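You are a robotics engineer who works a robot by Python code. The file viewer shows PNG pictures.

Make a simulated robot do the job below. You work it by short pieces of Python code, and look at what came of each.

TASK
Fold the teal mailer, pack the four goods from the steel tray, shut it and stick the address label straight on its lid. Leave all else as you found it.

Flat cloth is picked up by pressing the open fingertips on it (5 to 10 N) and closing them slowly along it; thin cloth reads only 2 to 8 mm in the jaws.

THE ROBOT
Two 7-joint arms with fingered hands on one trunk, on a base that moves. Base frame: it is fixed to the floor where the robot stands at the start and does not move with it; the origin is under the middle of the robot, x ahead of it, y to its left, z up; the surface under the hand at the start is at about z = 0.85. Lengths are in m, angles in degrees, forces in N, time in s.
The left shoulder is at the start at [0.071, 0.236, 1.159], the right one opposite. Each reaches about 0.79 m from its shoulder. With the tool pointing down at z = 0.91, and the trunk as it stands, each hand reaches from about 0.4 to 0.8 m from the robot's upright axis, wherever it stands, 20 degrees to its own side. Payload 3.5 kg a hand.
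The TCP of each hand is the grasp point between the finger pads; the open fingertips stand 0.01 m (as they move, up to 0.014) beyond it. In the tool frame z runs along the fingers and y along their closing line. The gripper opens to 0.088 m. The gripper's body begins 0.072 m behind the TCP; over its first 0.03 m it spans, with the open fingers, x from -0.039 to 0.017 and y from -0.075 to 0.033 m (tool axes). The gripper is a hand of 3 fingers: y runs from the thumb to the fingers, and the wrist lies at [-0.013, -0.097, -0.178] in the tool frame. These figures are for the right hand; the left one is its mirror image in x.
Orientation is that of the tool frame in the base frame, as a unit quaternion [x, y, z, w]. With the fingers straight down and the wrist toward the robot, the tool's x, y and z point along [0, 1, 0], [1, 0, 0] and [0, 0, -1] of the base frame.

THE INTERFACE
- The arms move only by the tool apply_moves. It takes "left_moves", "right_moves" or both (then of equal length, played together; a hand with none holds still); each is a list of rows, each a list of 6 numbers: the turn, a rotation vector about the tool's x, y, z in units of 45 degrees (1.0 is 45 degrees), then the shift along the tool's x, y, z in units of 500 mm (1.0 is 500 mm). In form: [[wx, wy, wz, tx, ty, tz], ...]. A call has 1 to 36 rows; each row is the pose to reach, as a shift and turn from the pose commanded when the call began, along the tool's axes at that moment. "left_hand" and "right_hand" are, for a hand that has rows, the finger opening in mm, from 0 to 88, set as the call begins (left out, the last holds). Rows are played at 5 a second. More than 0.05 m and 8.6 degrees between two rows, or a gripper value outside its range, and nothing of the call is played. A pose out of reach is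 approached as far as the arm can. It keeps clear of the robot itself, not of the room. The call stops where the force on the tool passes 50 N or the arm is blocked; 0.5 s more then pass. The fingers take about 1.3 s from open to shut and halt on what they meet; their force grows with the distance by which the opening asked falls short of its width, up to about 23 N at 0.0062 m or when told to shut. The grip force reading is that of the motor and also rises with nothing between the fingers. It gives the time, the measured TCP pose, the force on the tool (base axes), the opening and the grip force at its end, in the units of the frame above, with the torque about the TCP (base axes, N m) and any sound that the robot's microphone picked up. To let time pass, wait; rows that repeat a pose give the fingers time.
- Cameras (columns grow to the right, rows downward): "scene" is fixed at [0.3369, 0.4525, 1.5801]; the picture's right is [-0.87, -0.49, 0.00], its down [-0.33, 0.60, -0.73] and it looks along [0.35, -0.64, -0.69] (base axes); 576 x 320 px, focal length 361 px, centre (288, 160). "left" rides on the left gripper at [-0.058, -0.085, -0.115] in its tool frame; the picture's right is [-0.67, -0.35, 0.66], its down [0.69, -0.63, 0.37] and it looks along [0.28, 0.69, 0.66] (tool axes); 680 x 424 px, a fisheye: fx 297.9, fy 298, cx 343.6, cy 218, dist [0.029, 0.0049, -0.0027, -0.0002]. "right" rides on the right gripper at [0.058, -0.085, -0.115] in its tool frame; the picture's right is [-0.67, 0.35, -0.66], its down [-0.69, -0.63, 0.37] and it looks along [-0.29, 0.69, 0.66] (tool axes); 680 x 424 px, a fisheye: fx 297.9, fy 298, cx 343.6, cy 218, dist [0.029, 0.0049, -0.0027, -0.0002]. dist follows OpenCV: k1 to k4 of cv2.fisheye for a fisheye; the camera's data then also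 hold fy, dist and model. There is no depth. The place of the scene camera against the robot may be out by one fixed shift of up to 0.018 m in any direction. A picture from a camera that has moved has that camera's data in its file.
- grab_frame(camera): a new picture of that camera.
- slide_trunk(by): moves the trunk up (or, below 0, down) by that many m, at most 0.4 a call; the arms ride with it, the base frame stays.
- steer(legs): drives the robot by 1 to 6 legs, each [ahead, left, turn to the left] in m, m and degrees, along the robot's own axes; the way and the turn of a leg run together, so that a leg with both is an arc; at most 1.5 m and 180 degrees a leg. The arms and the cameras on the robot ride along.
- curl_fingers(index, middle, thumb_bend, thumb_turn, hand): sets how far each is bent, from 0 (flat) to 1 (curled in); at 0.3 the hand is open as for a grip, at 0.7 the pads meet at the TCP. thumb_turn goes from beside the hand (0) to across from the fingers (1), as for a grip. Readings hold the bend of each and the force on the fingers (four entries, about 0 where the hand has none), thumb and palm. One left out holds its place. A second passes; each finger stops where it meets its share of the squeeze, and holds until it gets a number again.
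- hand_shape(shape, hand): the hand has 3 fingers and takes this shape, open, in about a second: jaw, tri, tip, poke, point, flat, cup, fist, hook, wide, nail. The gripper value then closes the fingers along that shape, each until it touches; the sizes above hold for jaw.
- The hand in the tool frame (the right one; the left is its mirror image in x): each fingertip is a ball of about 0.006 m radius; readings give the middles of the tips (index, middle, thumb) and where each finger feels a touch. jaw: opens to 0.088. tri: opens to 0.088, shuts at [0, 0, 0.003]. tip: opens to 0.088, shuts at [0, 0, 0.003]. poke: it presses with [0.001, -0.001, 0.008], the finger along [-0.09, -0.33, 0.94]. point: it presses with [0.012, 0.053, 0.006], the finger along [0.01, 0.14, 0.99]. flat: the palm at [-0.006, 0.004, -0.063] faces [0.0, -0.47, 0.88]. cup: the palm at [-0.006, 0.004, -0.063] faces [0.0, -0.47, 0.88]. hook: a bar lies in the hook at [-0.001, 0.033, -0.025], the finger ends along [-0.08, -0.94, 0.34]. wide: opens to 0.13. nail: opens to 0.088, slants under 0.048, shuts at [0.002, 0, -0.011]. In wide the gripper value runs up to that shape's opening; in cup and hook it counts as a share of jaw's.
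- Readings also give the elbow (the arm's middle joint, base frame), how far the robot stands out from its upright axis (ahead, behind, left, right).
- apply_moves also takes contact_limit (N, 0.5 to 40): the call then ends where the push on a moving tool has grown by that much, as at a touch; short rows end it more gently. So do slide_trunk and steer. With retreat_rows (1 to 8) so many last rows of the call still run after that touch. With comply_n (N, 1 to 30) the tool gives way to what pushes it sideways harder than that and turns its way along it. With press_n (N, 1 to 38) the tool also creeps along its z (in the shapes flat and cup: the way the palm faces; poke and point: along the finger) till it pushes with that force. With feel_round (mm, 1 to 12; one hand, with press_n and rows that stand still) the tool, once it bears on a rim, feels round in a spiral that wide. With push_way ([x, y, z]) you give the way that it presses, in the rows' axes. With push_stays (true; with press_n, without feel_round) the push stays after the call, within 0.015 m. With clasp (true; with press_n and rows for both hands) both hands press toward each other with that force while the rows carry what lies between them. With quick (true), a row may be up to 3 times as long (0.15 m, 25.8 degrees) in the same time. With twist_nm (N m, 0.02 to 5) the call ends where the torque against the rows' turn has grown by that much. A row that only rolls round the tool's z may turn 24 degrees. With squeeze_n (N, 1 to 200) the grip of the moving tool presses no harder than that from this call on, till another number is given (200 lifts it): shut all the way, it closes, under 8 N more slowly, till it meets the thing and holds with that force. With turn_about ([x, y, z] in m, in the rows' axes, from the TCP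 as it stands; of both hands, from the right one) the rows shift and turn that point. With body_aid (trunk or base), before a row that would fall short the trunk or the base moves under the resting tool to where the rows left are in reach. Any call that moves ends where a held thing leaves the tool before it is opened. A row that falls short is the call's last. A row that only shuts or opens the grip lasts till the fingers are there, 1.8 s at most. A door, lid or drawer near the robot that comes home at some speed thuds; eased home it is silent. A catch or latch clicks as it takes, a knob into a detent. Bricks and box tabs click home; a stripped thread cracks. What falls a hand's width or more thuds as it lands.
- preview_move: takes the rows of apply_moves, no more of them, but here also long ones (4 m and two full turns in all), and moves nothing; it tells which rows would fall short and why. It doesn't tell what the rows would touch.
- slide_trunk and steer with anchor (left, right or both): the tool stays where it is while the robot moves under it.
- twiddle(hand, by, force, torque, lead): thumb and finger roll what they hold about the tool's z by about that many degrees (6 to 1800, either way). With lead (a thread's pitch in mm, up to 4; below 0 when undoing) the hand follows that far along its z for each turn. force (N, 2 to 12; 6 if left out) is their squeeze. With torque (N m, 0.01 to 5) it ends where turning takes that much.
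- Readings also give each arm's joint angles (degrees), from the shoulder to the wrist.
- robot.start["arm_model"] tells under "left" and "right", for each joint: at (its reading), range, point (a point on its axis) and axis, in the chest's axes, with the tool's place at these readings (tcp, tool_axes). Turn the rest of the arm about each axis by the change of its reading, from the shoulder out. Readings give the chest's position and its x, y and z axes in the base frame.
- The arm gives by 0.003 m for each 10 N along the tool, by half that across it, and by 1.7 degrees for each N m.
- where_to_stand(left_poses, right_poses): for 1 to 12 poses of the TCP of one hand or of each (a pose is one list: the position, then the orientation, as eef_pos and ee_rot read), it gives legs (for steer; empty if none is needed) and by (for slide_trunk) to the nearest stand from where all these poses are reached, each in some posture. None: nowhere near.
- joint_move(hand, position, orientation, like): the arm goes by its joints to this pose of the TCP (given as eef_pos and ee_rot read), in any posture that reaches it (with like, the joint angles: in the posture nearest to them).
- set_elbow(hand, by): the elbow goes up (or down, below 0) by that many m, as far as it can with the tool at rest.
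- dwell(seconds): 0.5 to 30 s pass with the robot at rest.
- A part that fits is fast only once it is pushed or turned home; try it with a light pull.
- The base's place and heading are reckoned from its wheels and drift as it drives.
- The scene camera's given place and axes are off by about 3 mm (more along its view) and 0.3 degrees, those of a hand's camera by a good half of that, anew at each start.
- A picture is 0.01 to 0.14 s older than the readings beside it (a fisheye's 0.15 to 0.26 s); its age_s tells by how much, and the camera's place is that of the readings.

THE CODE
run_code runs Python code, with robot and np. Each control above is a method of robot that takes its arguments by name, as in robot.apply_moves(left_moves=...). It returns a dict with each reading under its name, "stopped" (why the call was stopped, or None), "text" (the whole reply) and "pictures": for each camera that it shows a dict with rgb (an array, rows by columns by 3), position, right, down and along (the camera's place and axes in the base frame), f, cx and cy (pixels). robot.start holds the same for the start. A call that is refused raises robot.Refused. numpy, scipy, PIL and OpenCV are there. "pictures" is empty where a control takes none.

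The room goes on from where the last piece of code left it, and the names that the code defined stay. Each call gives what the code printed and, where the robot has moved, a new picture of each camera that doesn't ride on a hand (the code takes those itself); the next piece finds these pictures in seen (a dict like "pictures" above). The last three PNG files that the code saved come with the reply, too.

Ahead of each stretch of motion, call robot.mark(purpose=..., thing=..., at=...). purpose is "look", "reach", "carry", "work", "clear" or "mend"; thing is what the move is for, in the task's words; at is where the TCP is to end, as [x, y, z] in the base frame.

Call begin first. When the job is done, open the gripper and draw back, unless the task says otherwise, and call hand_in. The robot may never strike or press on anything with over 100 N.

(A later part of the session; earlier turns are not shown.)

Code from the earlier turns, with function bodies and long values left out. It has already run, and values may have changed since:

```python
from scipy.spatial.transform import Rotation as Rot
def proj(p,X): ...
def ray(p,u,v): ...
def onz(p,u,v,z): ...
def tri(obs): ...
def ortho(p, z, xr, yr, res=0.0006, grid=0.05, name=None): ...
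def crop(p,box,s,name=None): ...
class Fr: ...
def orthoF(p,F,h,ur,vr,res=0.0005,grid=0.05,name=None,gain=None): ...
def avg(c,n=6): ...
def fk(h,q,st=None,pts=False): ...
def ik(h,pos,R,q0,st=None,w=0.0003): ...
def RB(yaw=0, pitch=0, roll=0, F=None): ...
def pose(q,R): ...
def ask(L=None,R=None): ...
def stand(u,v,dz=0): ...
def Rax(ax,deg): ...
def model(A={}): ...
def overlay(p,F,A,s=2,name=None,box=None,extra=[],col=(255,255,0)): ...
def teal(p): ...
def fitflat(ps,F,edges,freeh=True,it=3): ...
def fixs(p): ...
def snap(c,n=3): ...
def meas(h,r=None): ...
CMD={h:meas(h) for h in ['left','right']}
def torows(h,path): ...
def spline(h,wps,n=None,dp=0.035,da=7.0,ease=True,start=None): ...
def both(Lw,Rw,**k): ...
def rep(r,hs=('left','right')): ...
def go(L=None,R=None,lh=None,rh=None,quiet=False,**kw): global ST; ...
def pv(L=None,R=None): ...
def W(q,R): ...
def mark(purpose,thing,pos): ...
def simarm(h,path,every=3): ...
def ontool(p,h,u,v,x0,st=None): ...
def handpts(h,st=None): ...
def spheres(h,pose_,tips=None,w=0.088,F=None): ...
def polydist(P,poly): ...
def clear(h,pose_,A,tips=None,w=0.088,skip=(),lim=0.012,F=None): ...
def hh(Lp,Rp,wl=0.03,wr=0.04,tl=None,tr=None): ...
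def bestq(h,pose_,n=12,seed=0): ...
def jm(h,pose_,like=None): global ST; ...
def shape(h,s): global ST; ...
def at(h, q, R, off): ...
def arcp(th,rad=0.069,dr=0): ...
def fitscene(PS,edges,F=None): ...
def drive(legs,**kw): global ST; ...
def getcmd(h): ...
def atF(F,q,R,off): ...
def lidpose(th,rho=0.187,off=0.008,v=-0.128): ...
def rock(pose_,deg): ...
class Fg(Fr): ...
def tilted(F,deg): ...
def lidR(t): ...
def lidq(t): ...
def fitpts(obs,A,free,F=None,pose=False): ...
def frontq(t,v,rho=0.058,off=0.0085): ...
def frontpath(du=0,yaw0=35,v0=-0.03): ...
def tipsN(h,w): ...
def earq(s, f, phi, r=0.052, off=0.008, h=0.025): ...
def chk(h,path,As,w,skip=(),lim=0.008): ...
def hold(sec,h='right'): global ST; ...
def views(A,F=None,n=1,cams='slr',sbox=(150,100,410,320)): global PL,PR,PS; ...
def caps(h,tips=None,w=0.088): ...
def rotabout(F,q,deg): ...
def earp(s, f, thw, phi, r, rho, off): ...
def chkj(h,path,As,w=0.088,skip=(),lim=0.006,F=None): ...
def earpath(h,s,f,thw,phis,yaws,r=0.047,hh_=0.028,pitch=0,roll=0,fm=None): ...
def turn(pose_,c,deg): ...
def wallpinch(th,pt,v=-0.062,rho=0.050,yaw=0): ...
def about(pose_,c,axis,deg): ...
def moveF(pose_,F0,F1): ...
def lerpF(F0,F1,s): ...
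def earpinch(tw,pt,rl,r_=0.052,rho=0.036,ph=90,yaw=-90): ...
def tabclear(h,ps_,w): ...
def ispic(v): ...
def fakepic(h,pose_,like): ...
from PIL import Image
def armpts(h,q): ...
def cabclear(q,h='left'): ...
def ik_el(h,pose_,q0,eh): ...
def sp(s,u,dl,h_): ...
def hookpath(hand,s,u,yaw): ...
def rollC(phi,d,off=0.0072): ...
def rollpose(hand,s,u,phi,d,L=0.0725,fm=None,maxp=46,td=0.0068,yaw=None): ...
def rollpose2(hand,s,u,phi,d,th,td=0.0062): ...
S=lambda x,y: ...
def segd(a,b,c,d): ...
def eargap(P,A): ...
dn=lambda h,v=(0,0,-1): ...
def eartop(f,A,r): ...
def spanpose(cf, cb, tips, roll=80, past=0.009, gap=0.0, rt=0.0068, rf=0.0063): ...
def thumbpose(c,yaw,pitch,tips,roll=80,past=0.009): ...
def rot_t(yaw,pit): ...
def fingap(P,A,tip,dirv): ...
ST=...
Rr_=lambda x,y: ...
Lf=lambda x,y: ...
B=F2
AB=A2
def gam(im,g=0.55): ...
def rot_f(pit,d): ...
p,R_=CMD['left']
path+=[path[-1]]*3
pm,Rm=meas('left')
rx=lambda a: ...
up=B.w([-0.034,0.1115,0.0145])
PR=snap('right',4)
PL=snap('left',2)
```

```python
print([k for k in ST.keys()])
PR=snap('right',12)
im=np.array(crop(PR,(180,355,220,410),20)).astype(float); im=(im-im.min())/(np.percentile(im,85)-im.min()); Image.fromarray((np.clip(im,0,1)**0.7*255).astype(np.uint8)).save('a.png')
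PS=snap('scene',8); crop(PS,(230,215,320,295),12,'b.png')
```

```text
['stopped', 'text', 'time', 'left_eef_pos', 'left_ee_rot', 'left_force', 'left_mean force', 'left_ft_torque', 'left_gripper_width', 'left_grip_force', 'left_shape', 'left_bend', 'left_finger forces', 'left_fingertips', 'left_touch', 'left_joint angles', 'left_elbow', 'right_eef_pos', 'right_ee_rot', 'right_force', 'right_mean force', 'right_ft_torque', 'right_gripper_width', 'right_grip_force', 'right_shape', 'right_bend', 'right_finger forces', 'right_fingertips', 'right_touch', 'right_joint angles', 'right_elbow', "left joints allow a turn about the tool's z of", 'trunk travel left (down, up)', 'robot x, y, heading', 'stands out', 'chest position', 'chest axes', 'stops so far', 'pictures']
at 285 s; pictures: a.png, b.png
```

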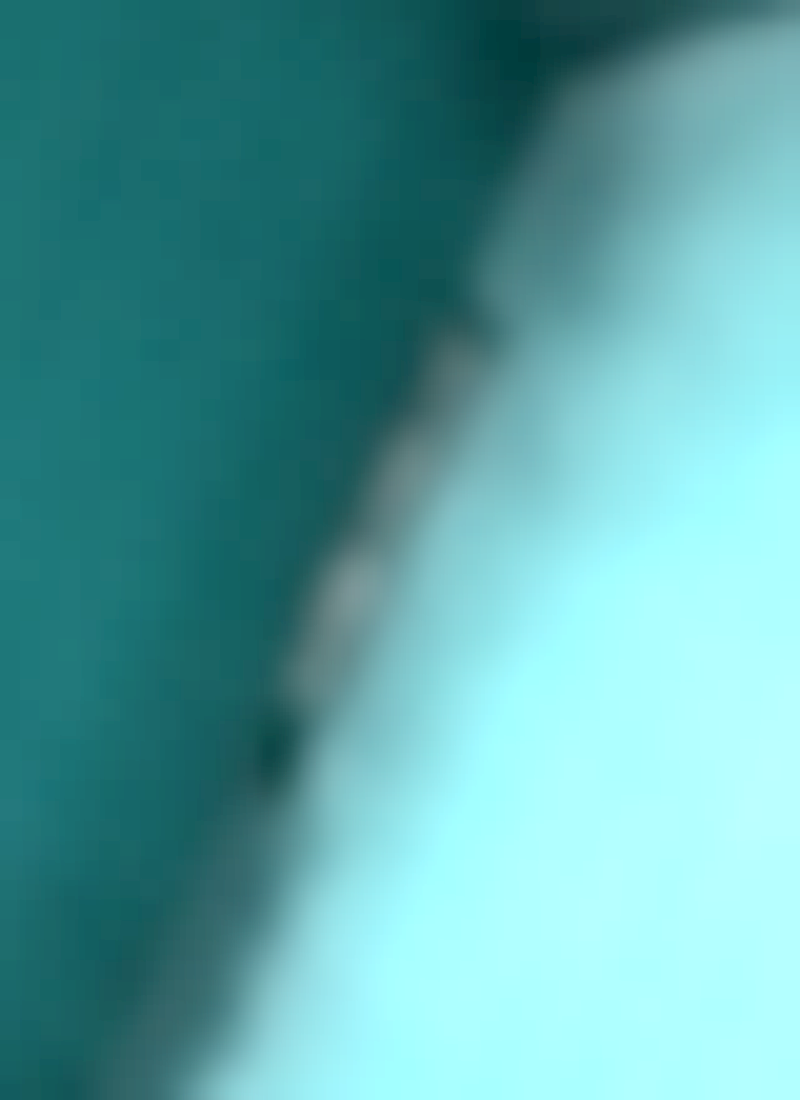

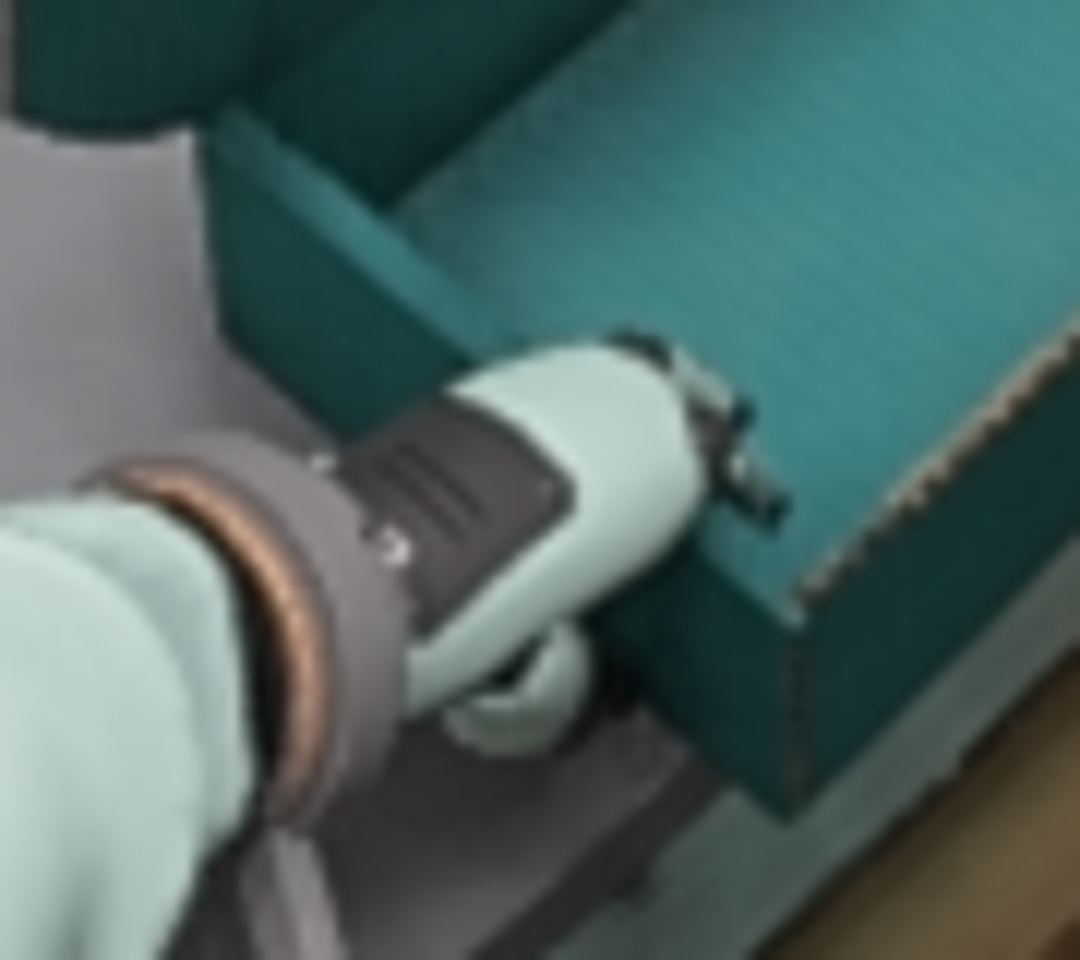

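```python
getcmd('left')
Pu=(B.w([-0.034,0.1095,0.0135]),RB(-90,2))
mark('clear','teal mailer left inner wall',Pu[0])
r=go(L=spline('left',[(B.w([-0.034,0.111,0.012]),RB(-90,12)),Pu],n=4,ease=False),lh=10)
r=go(L=[(B.w([-0.034,0.1075,0.015]),RB(-90,1))]*3,lh=22); rep(ST,['right'])
PR=snap('right',6); gam(crop(PR,(100,290,240,424),8)).save('b.png')
```

```text
left cmd-meas [ -0.8   1.9 -10.6]
L tcp [-0.0348  0.1102  0.0132] err [-0.8  0.7 -0.3] F [-0.4  3.  -1.1] w 0.011 g 5.5 ff [0.7, 0.4, 0.0, 0.0, 4.1, 0.1] 
   tips [[-0.0399, 0.0999, 0.0112], [-0.026, 0.0993, 0.0114], [-0.034, 0.1238, 0.0096]] q [62, 46, -59, 97, 108, -63, -18] elb [-0.17  0.46  0.2 ]
t 286.7 | left_touch: [[-0.0043, 0.0049, 0.0028], [0.0088, 0.0046, 0.0029], [0.0011, -0.0079, 0.0034]] | right_touch: [-, [-0.01, 0.0377, -0.0046], [-0.0087, -0.0423, -0.036]] | left joints allow a turn about the tool's z of: [220.0, -120.0]
L tcp [-0.0347  0.1064  0.015 ] err [-0.7 -1.1  0. ] F [-0.2 -1.2  0.1] w 0.0233 g 0.0 ff [0.7, 0.2, 0.0, 0.1, 0.1, 0.0] 
   tips [[-0.0404, 0.0911, 0.0133], [-0.0255, 0.0909, 0.013], [-0.0342, 0.1242, 0.0123]] q [64, 46, -60, 97, 108, -64, -16] elb [-0.17  0.46  0.2 ]
t 288.5 | left_touch: [[-0.0054, 0.01, 0.0044], -, -] | right_touch: [-, [-0.0102, 0.0388, -0.0044], [-0.0092, -0.0424, -0.0356]] | left joints allow a turn about the tool's z of: [230.0, -120.0]
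R tcp [ 0.0125 -0.0934  0.0693] err [-0.2  1.1 -0.5] F [-0.1 -0.8 15.2] w 0.0563 g 6.5 ff [0.0, 12.5, 0.1, 0.0, 2.2, 0.0] 
   tips [[0.0315, -0.0988, 0.0744], [0.0386, -0.1028, 0.0651], [-0.032, -0.0735, 0.0569]] q [10, 13, 1, 109, 68, -40, 49] elb [-0.43 -0.22  0.  ]
t 288.5 | left_touch: [[-0.0054, 0.01, 0.0044], -, -] | right_touch: [-, [-0.0102, 0.0388, -0.0044], [-0.0092, -0.0424, -0.0356]] | left joints allow a turn about the tool's z of: [230.0, -120.0]
at 289 s; pictures: scene, b.png
```

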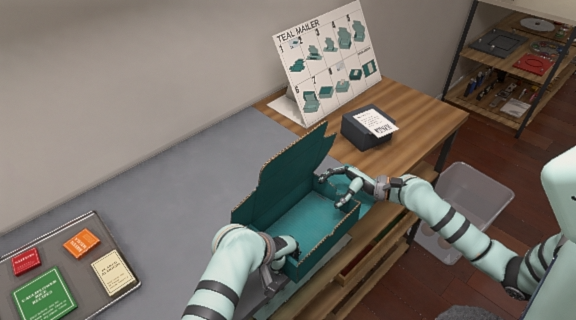

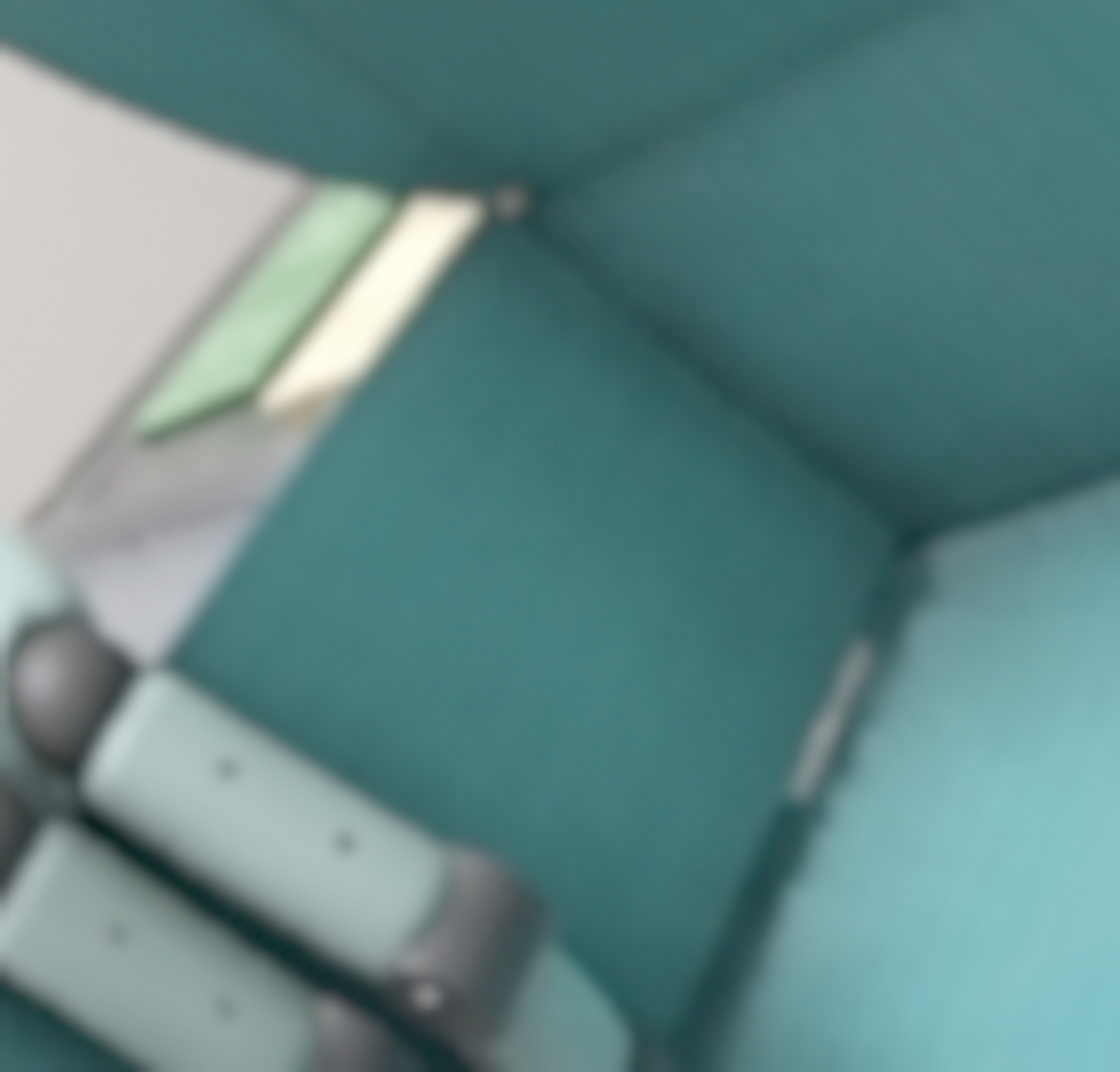

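```python
Pq=(B.w([-0.002,0.110,0.025]),RB(-90,4,25))
Pq2=(B.w([-0.002,0.1135,0.0235]),RB(-90,4,25))
A_=dict(AB,sL=90,iL=178,cL=60)
path=spline('left',[Pq],n=5)
for ps_ in path[1::2]+[Pq2]: print(clear('left',ps_,A_,w=0.015,lim=0.008,skip=('iL',)))
simarm('left',path,every=5)
mark('work','teal mailer left inner wall top',Pq2[0]-[0,0,0.006])
r=go(L=path,quiet=True); print(r['stopped'],r['left_finger forces'])
r=go(L=[Pq2]*4,lh=9.5)
r=go(L=[CMD['left']]*7,press_n=30,push_way=dn('left')); rep(ST,['right'])
PR=snap('right',4); gam(crop(PR,(100,290,240,424),8)).save('b.png'); PL=snap('left',2); crop(PL,(170,60,490,424),3,'c.png')
```

```text
{'feL/thtip': 6, 'sL/tha': 4, 'sL/thb': 6, 'sL/thtip': 0}
{'feL/f0tip': 7, 'feL/f1tip': 8, 'feL/thtip': 8, 'beL/f1tip': 0, 'sL/tha': 6, 'sL/thb': 8, 'sL/thtip': 1}
{'feL/f0tip': 3, 'feL/f1tip': 8, 'beL/f0tip': 5, 'beL/f1b': 4, 'beL/f1tip': -6, 'sL/thtip': 5}
0 [ 64.  46. -60.  98. 102. -63. -13.] 0.0 0.0 elbow [-0.17  0.46  0.2 ] wrist [-0.03  0.21  0.19]
4 [ 57.  47. -57. 107.  74. -54. -12.] 0.0 0.0 elbow [-0.19  0.48  0.18] wrist [-0.07  0.22  0.18]
None [1.2, 0.0, 0.0, 0.1, 0.0, 0.1]
L tcp [-0.0032  0.1127  0.0232] err [-1.2 -0.8 -0.3] F [-0.4  1.8  0.3] w 0.0122 g 10.3 ff [2.8, 2.8, 0.1, 0.1, 6.5, 0.1] 
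   tips [[-0.0059, 0.1041, 0.0203], [0.008, 0.1026, 0.0259], [-0.0023, 0.1204, 0.0212]] q [56, 49, -56, 108, 76, -51, -15] elb [-0.19  0.48  0.18]
t 291.9 | left_touch: [[-0.0035, 0.0052, 0.0019], [0.0099, 0.0055, 0.0026], [-0.001, -0.0039, 0.0006]] | right_touch: [-, [-0.0105, 0.0378, -0.0054], [-0.009, -0.0418, -0.0361]] | left joints allow a turn about the tool's z of: [280.0, -110.0]
L tcp [-0.0045  0.1112  0.0128] err [0. 0. 0.] F [ 1.2  2.3 27.2] w 0.011 g 6.5 ff [1.0, 1.9, 0.0, 0.0, 7.7, 19.7] 
   tips [[-0.0081, 0.1028, 0.0099], [0.0048, 0.1033, 0.0159], [-0.0017, 0.1207, 0.0114]] q [55, 48, -56, 106, 75, -50, -15] elb [-0.2   0.48  0.17]
t 293.8 | left_touch: [[-0.0049, 0.0038, 0.0023], [0.01, 0.0043, 0.0018], [0.0018, -0.0061, 0.0014]] | right_touch: [-, [-0.0099, 0.038, -0.0044], [-0.0092, -0.042, -0.0358]] | left joints allow a turn about the tool's z of: [280.0, -100.0]
R tcp [ 0.0108 -0.0944  0.0683] err [-1.9  0.1 -1.5] F [ 1.2 -0.  14. ] w 0.056 g 6.6 ff [0.0, 10.7, 0.0, 0.1, 2.5, 0.0] 
   tips [[0.0298, -0.0997, 0.0734], [0.037, -0.1026, 0.0645], [-0.0335, -0.0744, 0.0563]] q [10, 13, 1, 109, 68, -40, 49] elb [-0.43 -0.22  0.  ]
t 293.8 | left_touch: [[-0.0049, 0.0038, 0.0023], [0.01, 0.0043, 0.0018], [0.0018, -0.0061, 0.0014]] | right_touch: [-, [-0.0099, 0.038, -0.0044], [-0.0092, -0.042, -0.0358]] | left joints allow a turn about the tool's z of: [280.0, -100.0]
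at 294 s; pictures: scene, b.png, c.png
```

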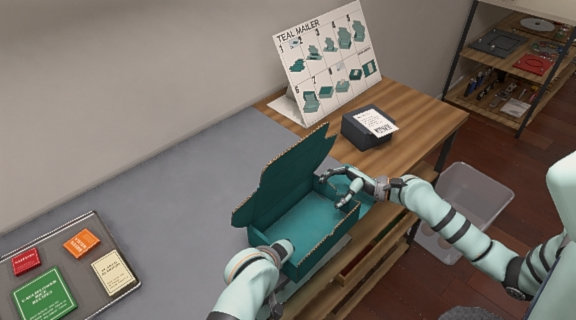

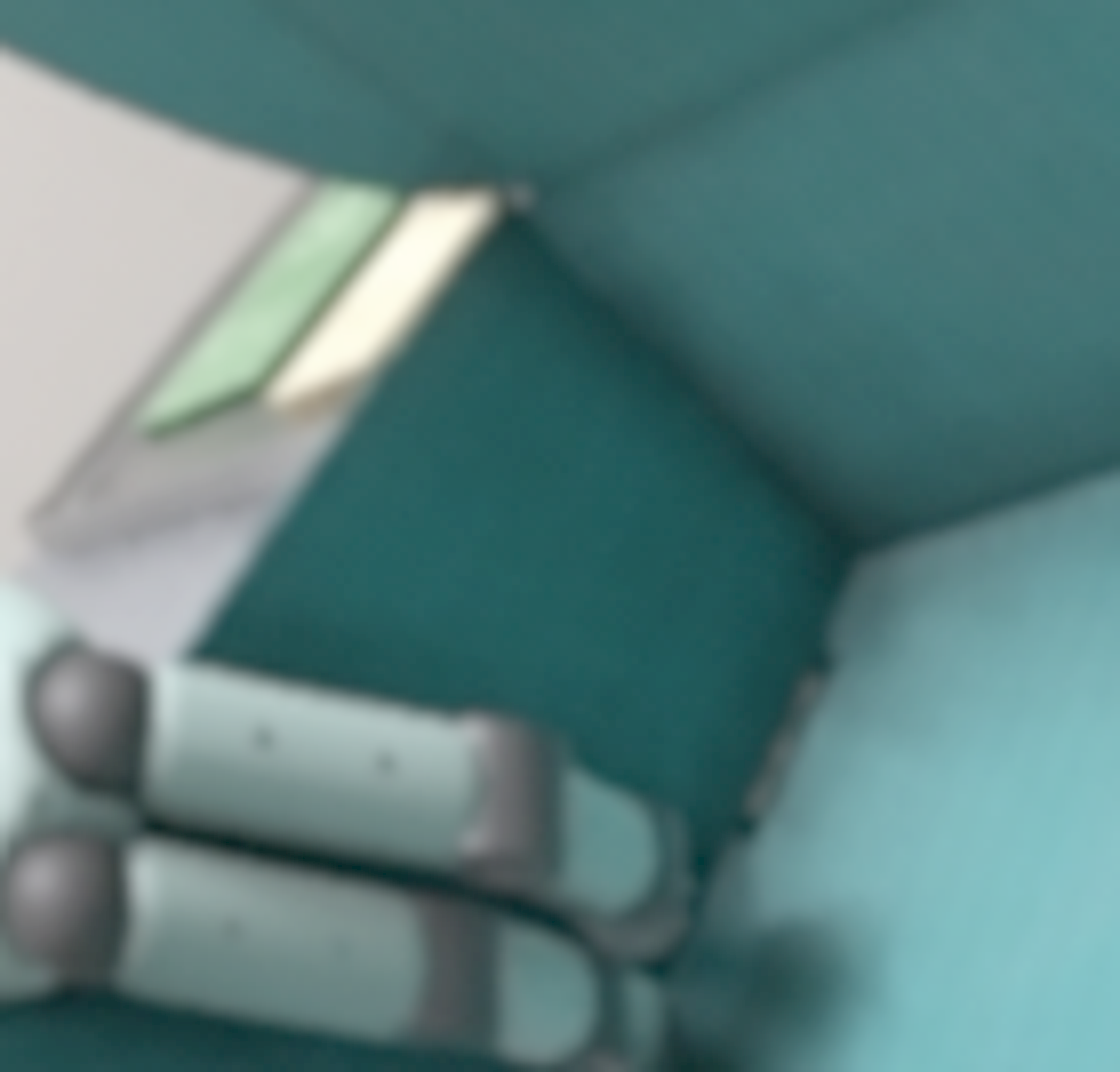

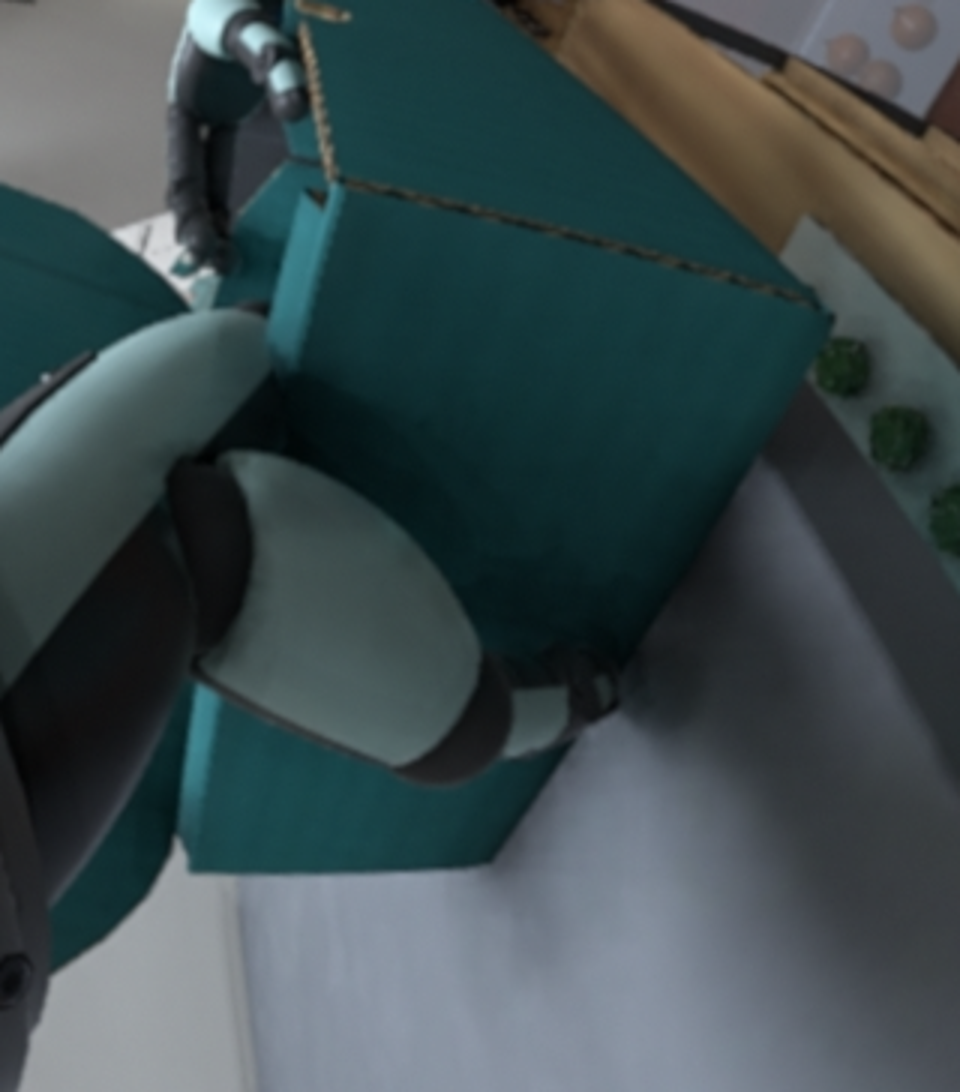

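```python
getcmd('left')
r=go(L=[CMD['left']]*7,lh=0,press_n=38,push_way=dn('left')); rep(ST,['right']); print([l for l in r['text'].split('\n') if not l.startswith(('left_','right_'))])
PR=snap('right',8); gam(crop(PR,(100,290,240,424),8)).save('b.png'); PL=snap('left',4); crop(PL,(240,90,340,200),9,'c.png')
```

```text
left cmd-meas [  1.7   1.1 -12.4]
L tcp [-0.0044  0.1109  0.0097] err [0. 0. 0.] F [ 1.1  2.4 37.3] w 0.0089 g 22.9 ff [10.2, 6.5, 0.1, 0.0, 23.0, 30.3] 
   tips [[-0.0071, 0.1042, 0.0084], [0.0039, 0.1041, 0.0126], [-0.0011, 0.1201, 0.0096]] q [55, 48, -57, 106, 75, -50, -15] elb [-0.2   0.48  0.18]
t 295.4 | left_touch: [[-0.002, 0.0041, 0.0007], [0.0077, 0.0037, 0.0018], [0.0036, -0.0059, 0.0021]] | right_touch: [-, [-0.0106, 0.0381, -0.0053], [-0.0093, -0.0415, -0.0353]] | left joints allow a turn about the tool's z of: [280.0, -100.0]
R tcp [ 0.0103 -0.0944  0.0685] err [-2.4  0.1 -1.3] F [ 2.8  0.2 11.8] w 0.0559 g 6.1 ff [0.0, 9.8, 0.0, 0.1, 1.8, 0.0] 
   tips [[0.0293, -0.0997, 0.0736], [0.0365, -0.1026, 0.0647], [-0.034, -0.0744, 0.0565]] q [10, 13, 1, 109, 68, -40, 49] elb [-0.43 -0.22  0.  ]
t 295.4 | left_touch: [[-0.002, 0.0041, 0.0007], [0.0077, 0.0037, 0.0018], [0.0036, -0.0059, 0.0021]] | right_touch: [-, [-0.0106, 0.0381, -0.0053], [-0.0093, -0.0415, -0.0353]] | left joints allow a turn about the tool's z of: [280.0, -100.0]
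['time: 295.4', "left joints allow a turn about the tool's z of: [280.0, -100.0]", 'trunk travel left (down, up): [-0.229, 0.225]', 'robot x, y, heading: [0.0794, 0.1891, -16.2]', 'stands out: [0.57, 0.251, 0.474, 0.362]', 'chest position: [0.0854, 0.1888, 1.1524]', 'chest axes: [[0.952, -0.2762, -0.132], [0.2786, 0.9604, -0.0004], [0.1269, -0.0364, 0.9912]]', 'stops so far: 2']
at 295 s; pictures: scene, b.png, c.png
```

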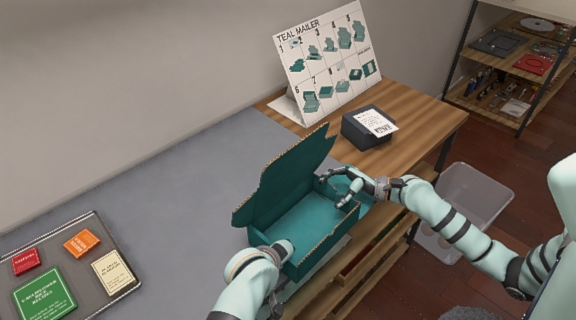

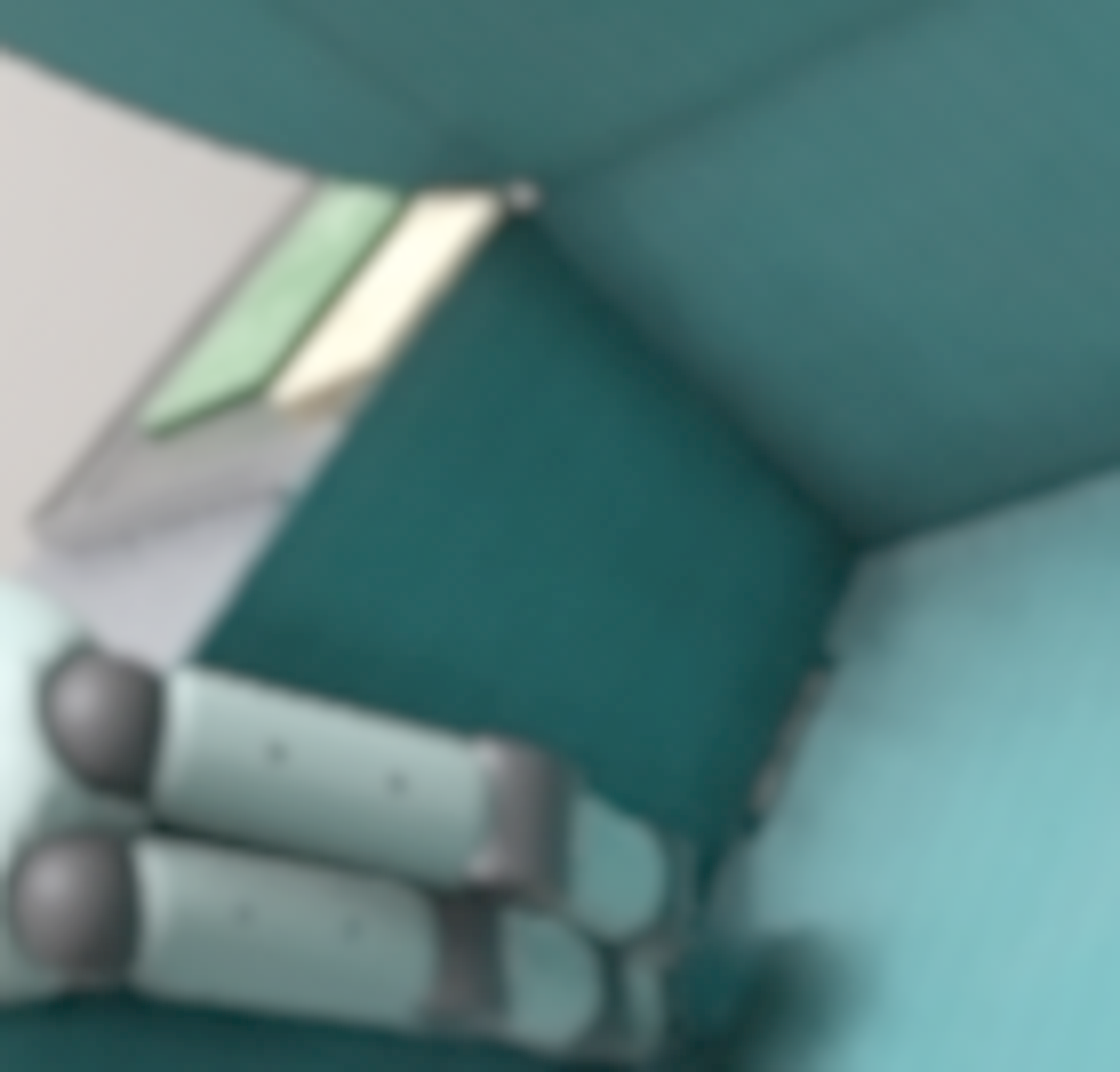

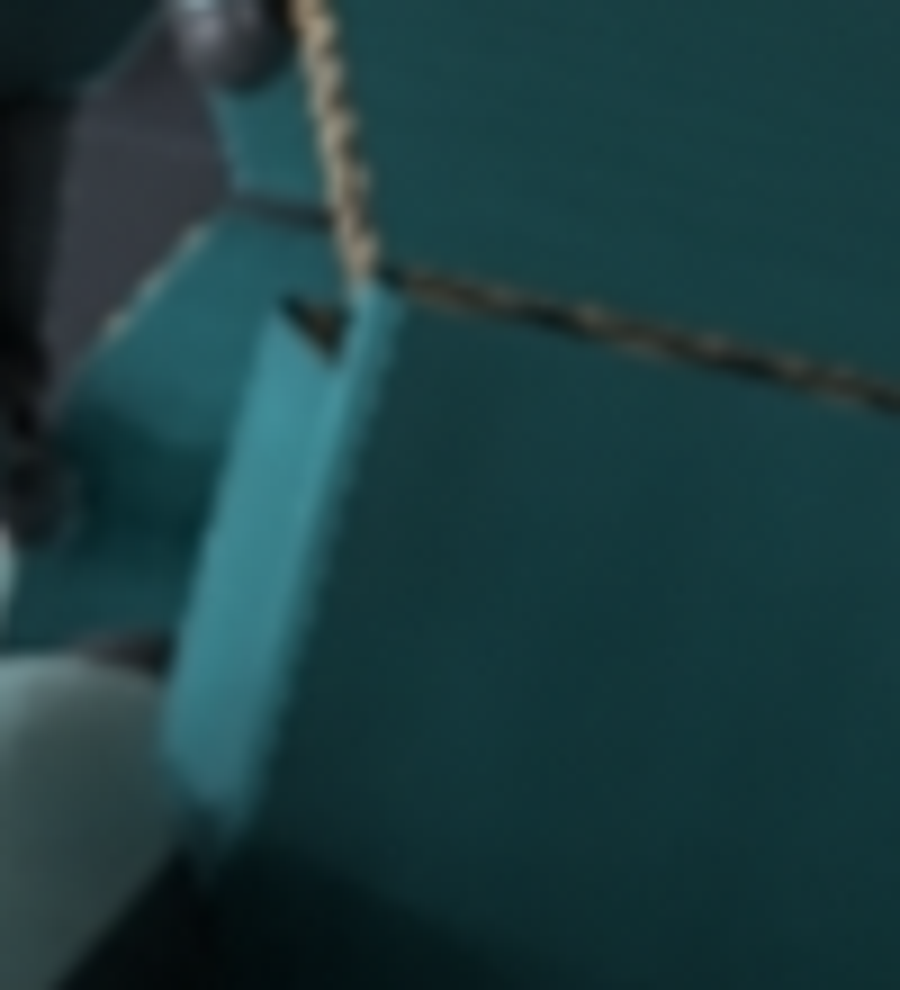

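```python
PR=snap('right',12); PS=snap('scene',10)
overlay(PR,B,None,2,'a.png')
```

```text
at 295 s; pictures: a.png
```

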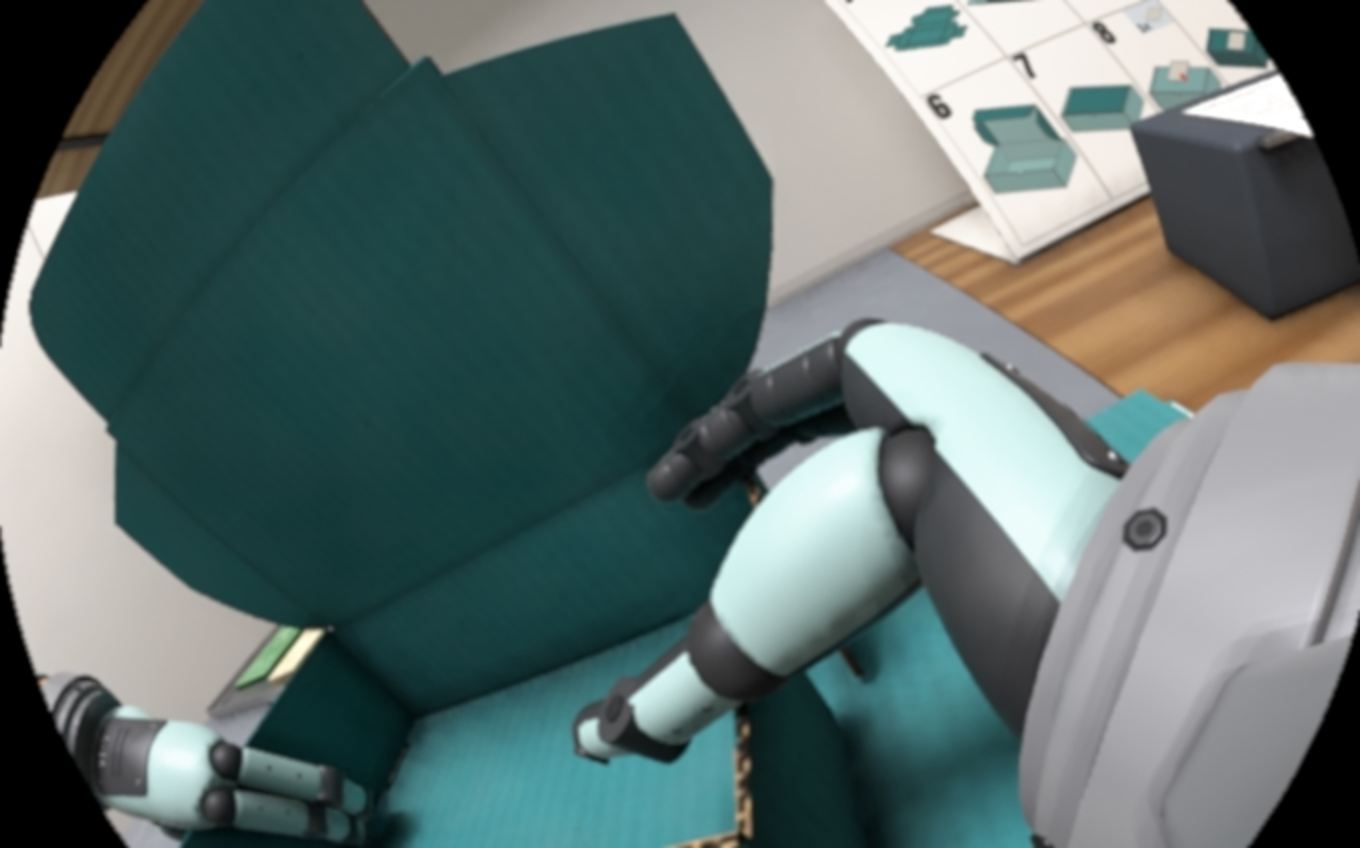

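```python
LOG=[]
_am=robot.apply_moves
def snd(r):
    known=('time','left','right','trunk','robot x','stands','chest','stops so','every row')
    x=[l for l in r['text'].split('\n') if l and not l.startswith(known)]
    if x: print('EXTRA',x)
g=robot.grab_frame(camera='right'); print(g['text'])
getcmd('left')
r=go(L=[CMD['left']]*4,lh=21); snd(r)
PR1=snap('right',6)
pm,Rm=meas('left')
r=go(L=[(CMD['left'][0]+(pm+[0,0,0.007]-CMD['left'][0])*k/4,CMD['left'][1]) for k in range(1,5)]); snd(r)
PR=snap('right',6)
a=gam(crop(PR1,(150,330,230,424),8)); b=gam(crop(PR,(150,330,230,424),8)); im=Image.new('RGB',(a.width*2,a.height)); im.paste(a,(0,0)); im.paste(b,(a.width,0)); im.save('b.png')
```

```text
taken
left cmd-meas [  2.    1.4 -15.5]
L tcp [-0.0051  0.1114  0.0123] err [-2.7 -0.9 18.1] F [ 0.4 -0.4  2. ] w 0.0198 g 0.0 ff [0.0, 0.0, 0.0, 0.0, 0.1, 2.1] 
   tips [[-0.0086, 0.0952, 0.0082], [0.0047, 0.0954, 0.0143], [-0.0024, 0.1293, 0.0079]] q [56, 48, -57, 106, 76, -51, -14] elb [-0.2   0.48  0.18]
t 298.1 | right_touch: [-, [-0.0103, 0.0378, -0.0045], [-0.009, -0.0424, -0.0367]] | left joints allow a turn about the tool's z of: [280.0, -110.0]
L tcp [-0.0055  0.112   0.0199] err [-0.3  0.6  0.6] F [-0.5 -0.4 -0.5] w 0.0205 g 0.0 ff [0.0, 0.1, 0.0, 0.0, 0.0, 0.1] 
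   tips [[-0.0088, 0.0962, 0.017], [0.0042, 0.096, 0.0223], [-0.0025, 0.13, 0.0155]] q [56, 48, -56, 108, 74, -51, -13] elb [-0.2   0.48  0.18]
t 299.2 | right_touch: [-, [-0.0097, 0.0361, -0.005], [-0.0095, -0.0418, -0.0369]] | left joints allow a turn about the tool's z of: [280.0, -110.0]
at 299 s; pictures: scene, b.png
```

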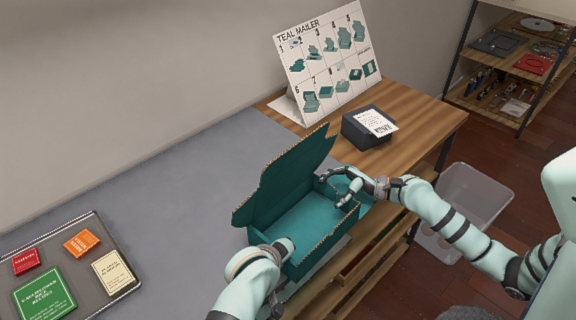

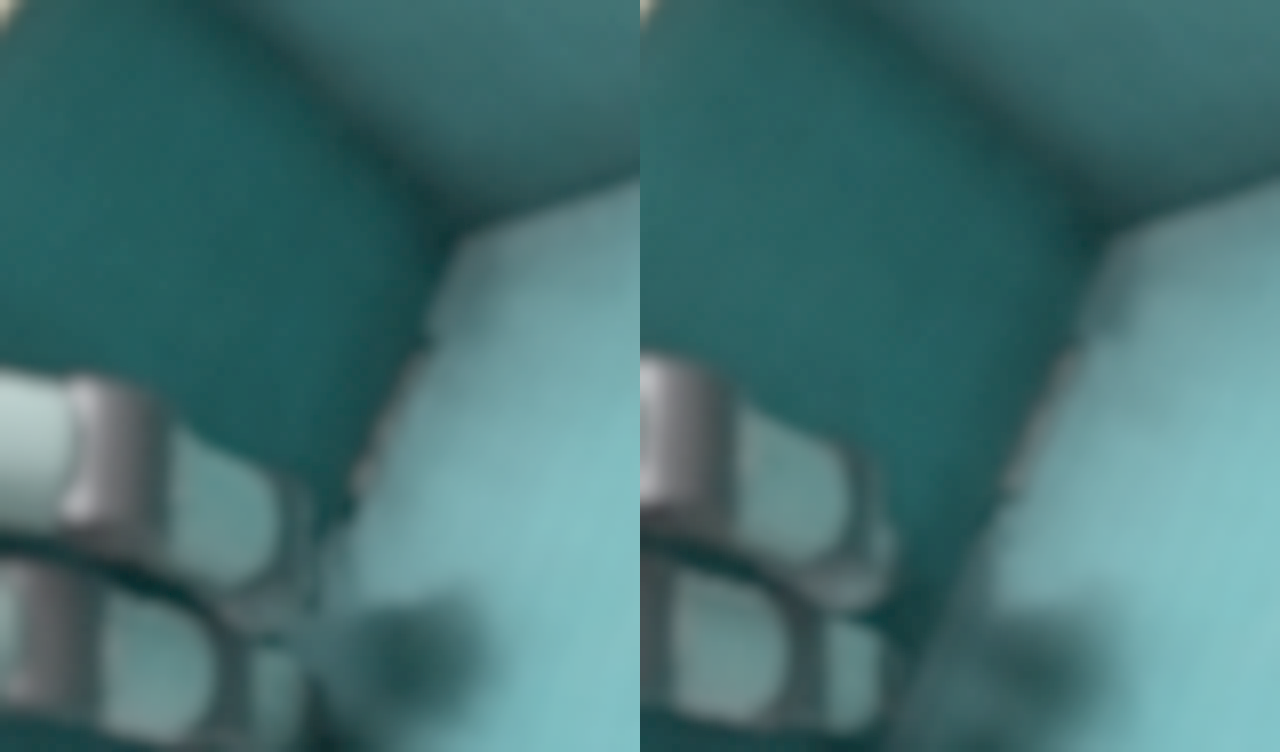

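```python
PL=snap('left',3); PS=snap('scene',4)
AB.update(sL=90,iL=182,cL=82,back=89,front=91)
overlay(PL,B,AB,2,'c.png'); overlay(PS,B,AB,4,'a.png',box=(150,100,410,320))
FS=np.array([0.002,0.0065,0.003])
Pp=at('left',(-0.022,0.1105,0.082),RB(-90,-8),FS)
w1=(B.w([-0.008,0.113,0.06]),RB(-90,2,17)); w2=(B.w([-0.016,0.114,0.090]),RB(-90,-4,5))
path=spline('left',[w1,w2])
chkj('left',path,AB,w=0.021); print(clear('left',Pp,AB,w=0.0,lim=0.02))
```

```text
left 0 {'beL/f1tip': -1}
left 1 {'beL/f1tip': 4, 'iL/f0tip': 5, 'iL/f1tip': 5}
left 2 {'iL/f0tip': 4, 'iL/f1tip': 5}
{'feL/f0tip': 13, 'feL/f1tip': 17, 'feL/thtip': 19, 'sL/f0tip': 8, 'sL/f1tip': 8, 'sL/thtip': 11, 'iL/f0tip': 6, 'iL/f1tip': 6, 'iL/thtip': 15}
at 299 s; pictures: c.png, a.png
```

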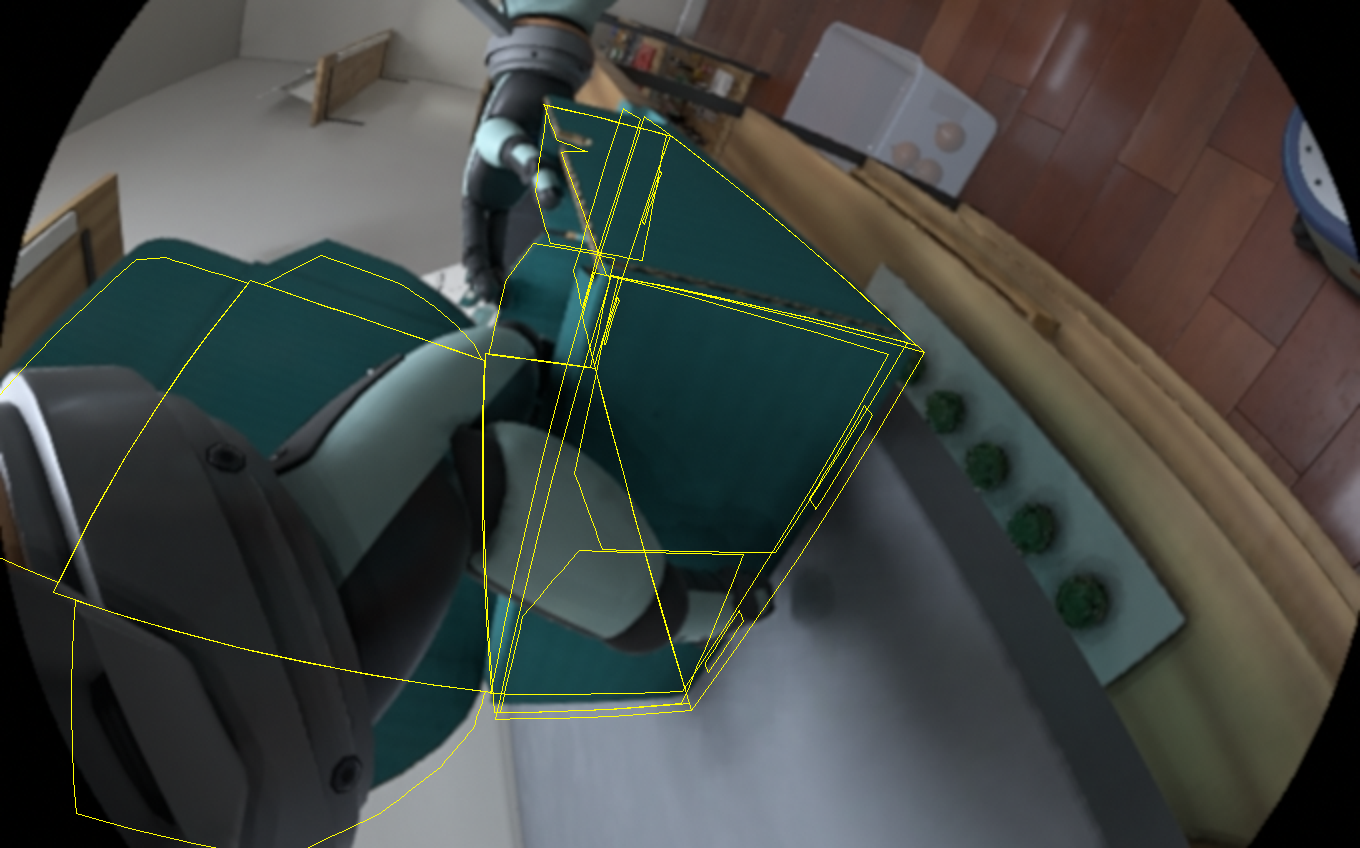

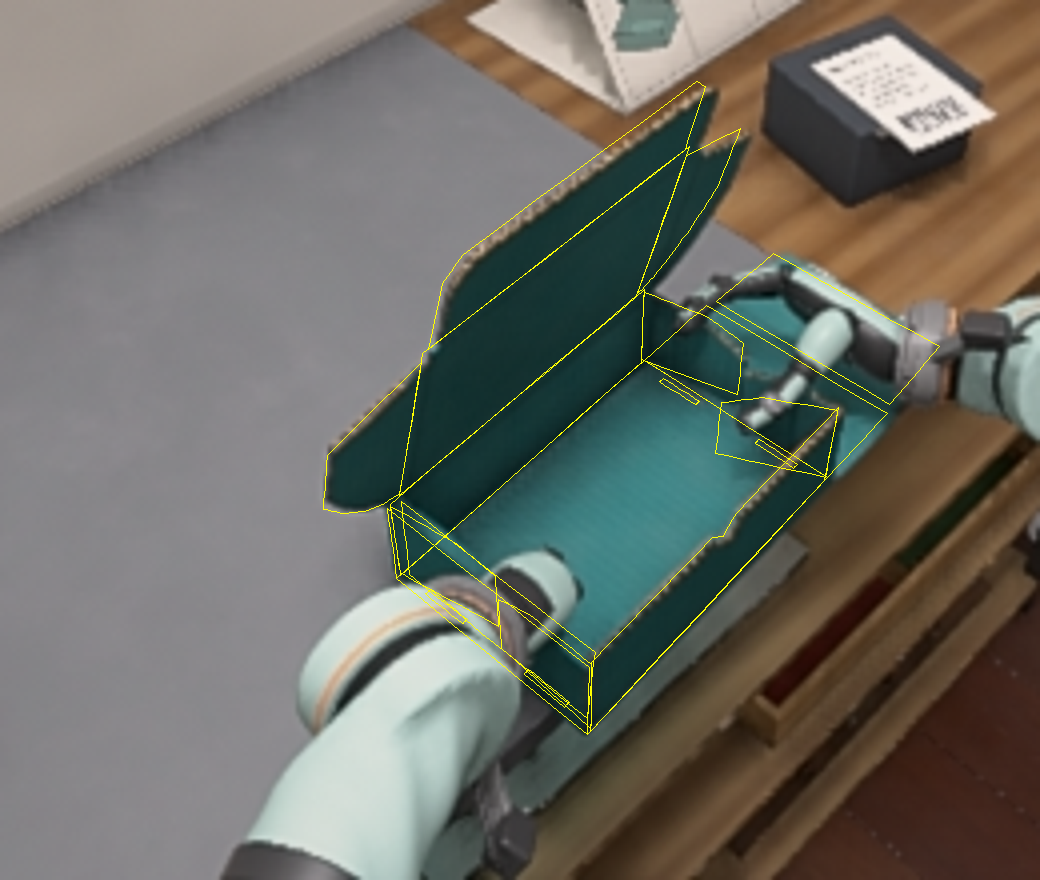

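```python
Pp=at('left',(-0.022,0.1100,0.0815),RB(-90,-8),FS)
mark('work','teal mailer left inner wall top',Pp[0])
r=go(L=path,quiet=True); snd(r); print(r['left_finger forces'])
r=go(L=spline('left',[Pp],n=3),lh=0,quiet=True); snd(r); print(r['left_finger forces'],r['left_gripper_width'])
r=go(L=[(Pp[0]+np.array([0,0,-0.001*k]),Pp[1]) for k in (1,2,3,4,4,4,4,4)],press_n=35,push_way=dn('left')); snd(r); rep(ST,['right'])
PR=snap('right',6); gam(crop(PR,(100,290,240,424),8)).save('b.png'); PL=snap('left',3); crop(PL,(230,160,470,400),4,'c.png')
```

```text
[0.1, 0.1, 0.0, 0.0, 0.0, 0.0]
[0.0, 0.0, 0.1, 0.0, 0.1, 0.0] 0.0
L tcp [-0.0275  0.1175  0.0745] err [0. 0. 0.] F [-2.6  6.6 32.8] w 0.0 g 4.8 ff [0.0, 0.1, 0.0, 0.0, 0.0, 0.1] 
   tips [[-0.0307, 0.1216, 0.0731], [-0.0191, 0.1192, 0.075], [-0.0251, 0.1189, 0.0715]] q [76, 47, -64, 98, 112, -76, -3] elb [-0.15  0.44  0.26]
t 303.7 | right_touch: [-, [-0.0099, 0.0379, -0.0043], [-0.0083, -0.0414, -0.0376]] | left joints allow a turn about the tool's z of: [80.0, -120.0]
R tcp [ 0.01   -0.0934  0.0698] err [-2.7  1.   0. ] F [ 1.5  0.  11.7] w 0.056 g 5.6 ff [0.0, 9.6, 0.0, 0.0, 2.2, 0.0] 
   tips [[0.029, -0.0988, 0.0749], [0.0364, -0.1021, 0.0653], [-0.0336, -0.0739, 0.0571]] q [10, 13, 1, 109, 68, -40, 49] elb [-0.43 -0.22  0.01]
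t 303.7 | right_touch: [-, [-0.0099, 0.0379, -0.0043], [-0.0083, -0.0414, -0.0376]] | left joints allow a turn about the tool's z of: [80.0, -120.0]
at 304 s; pictures: scene, b.png, c.png
```

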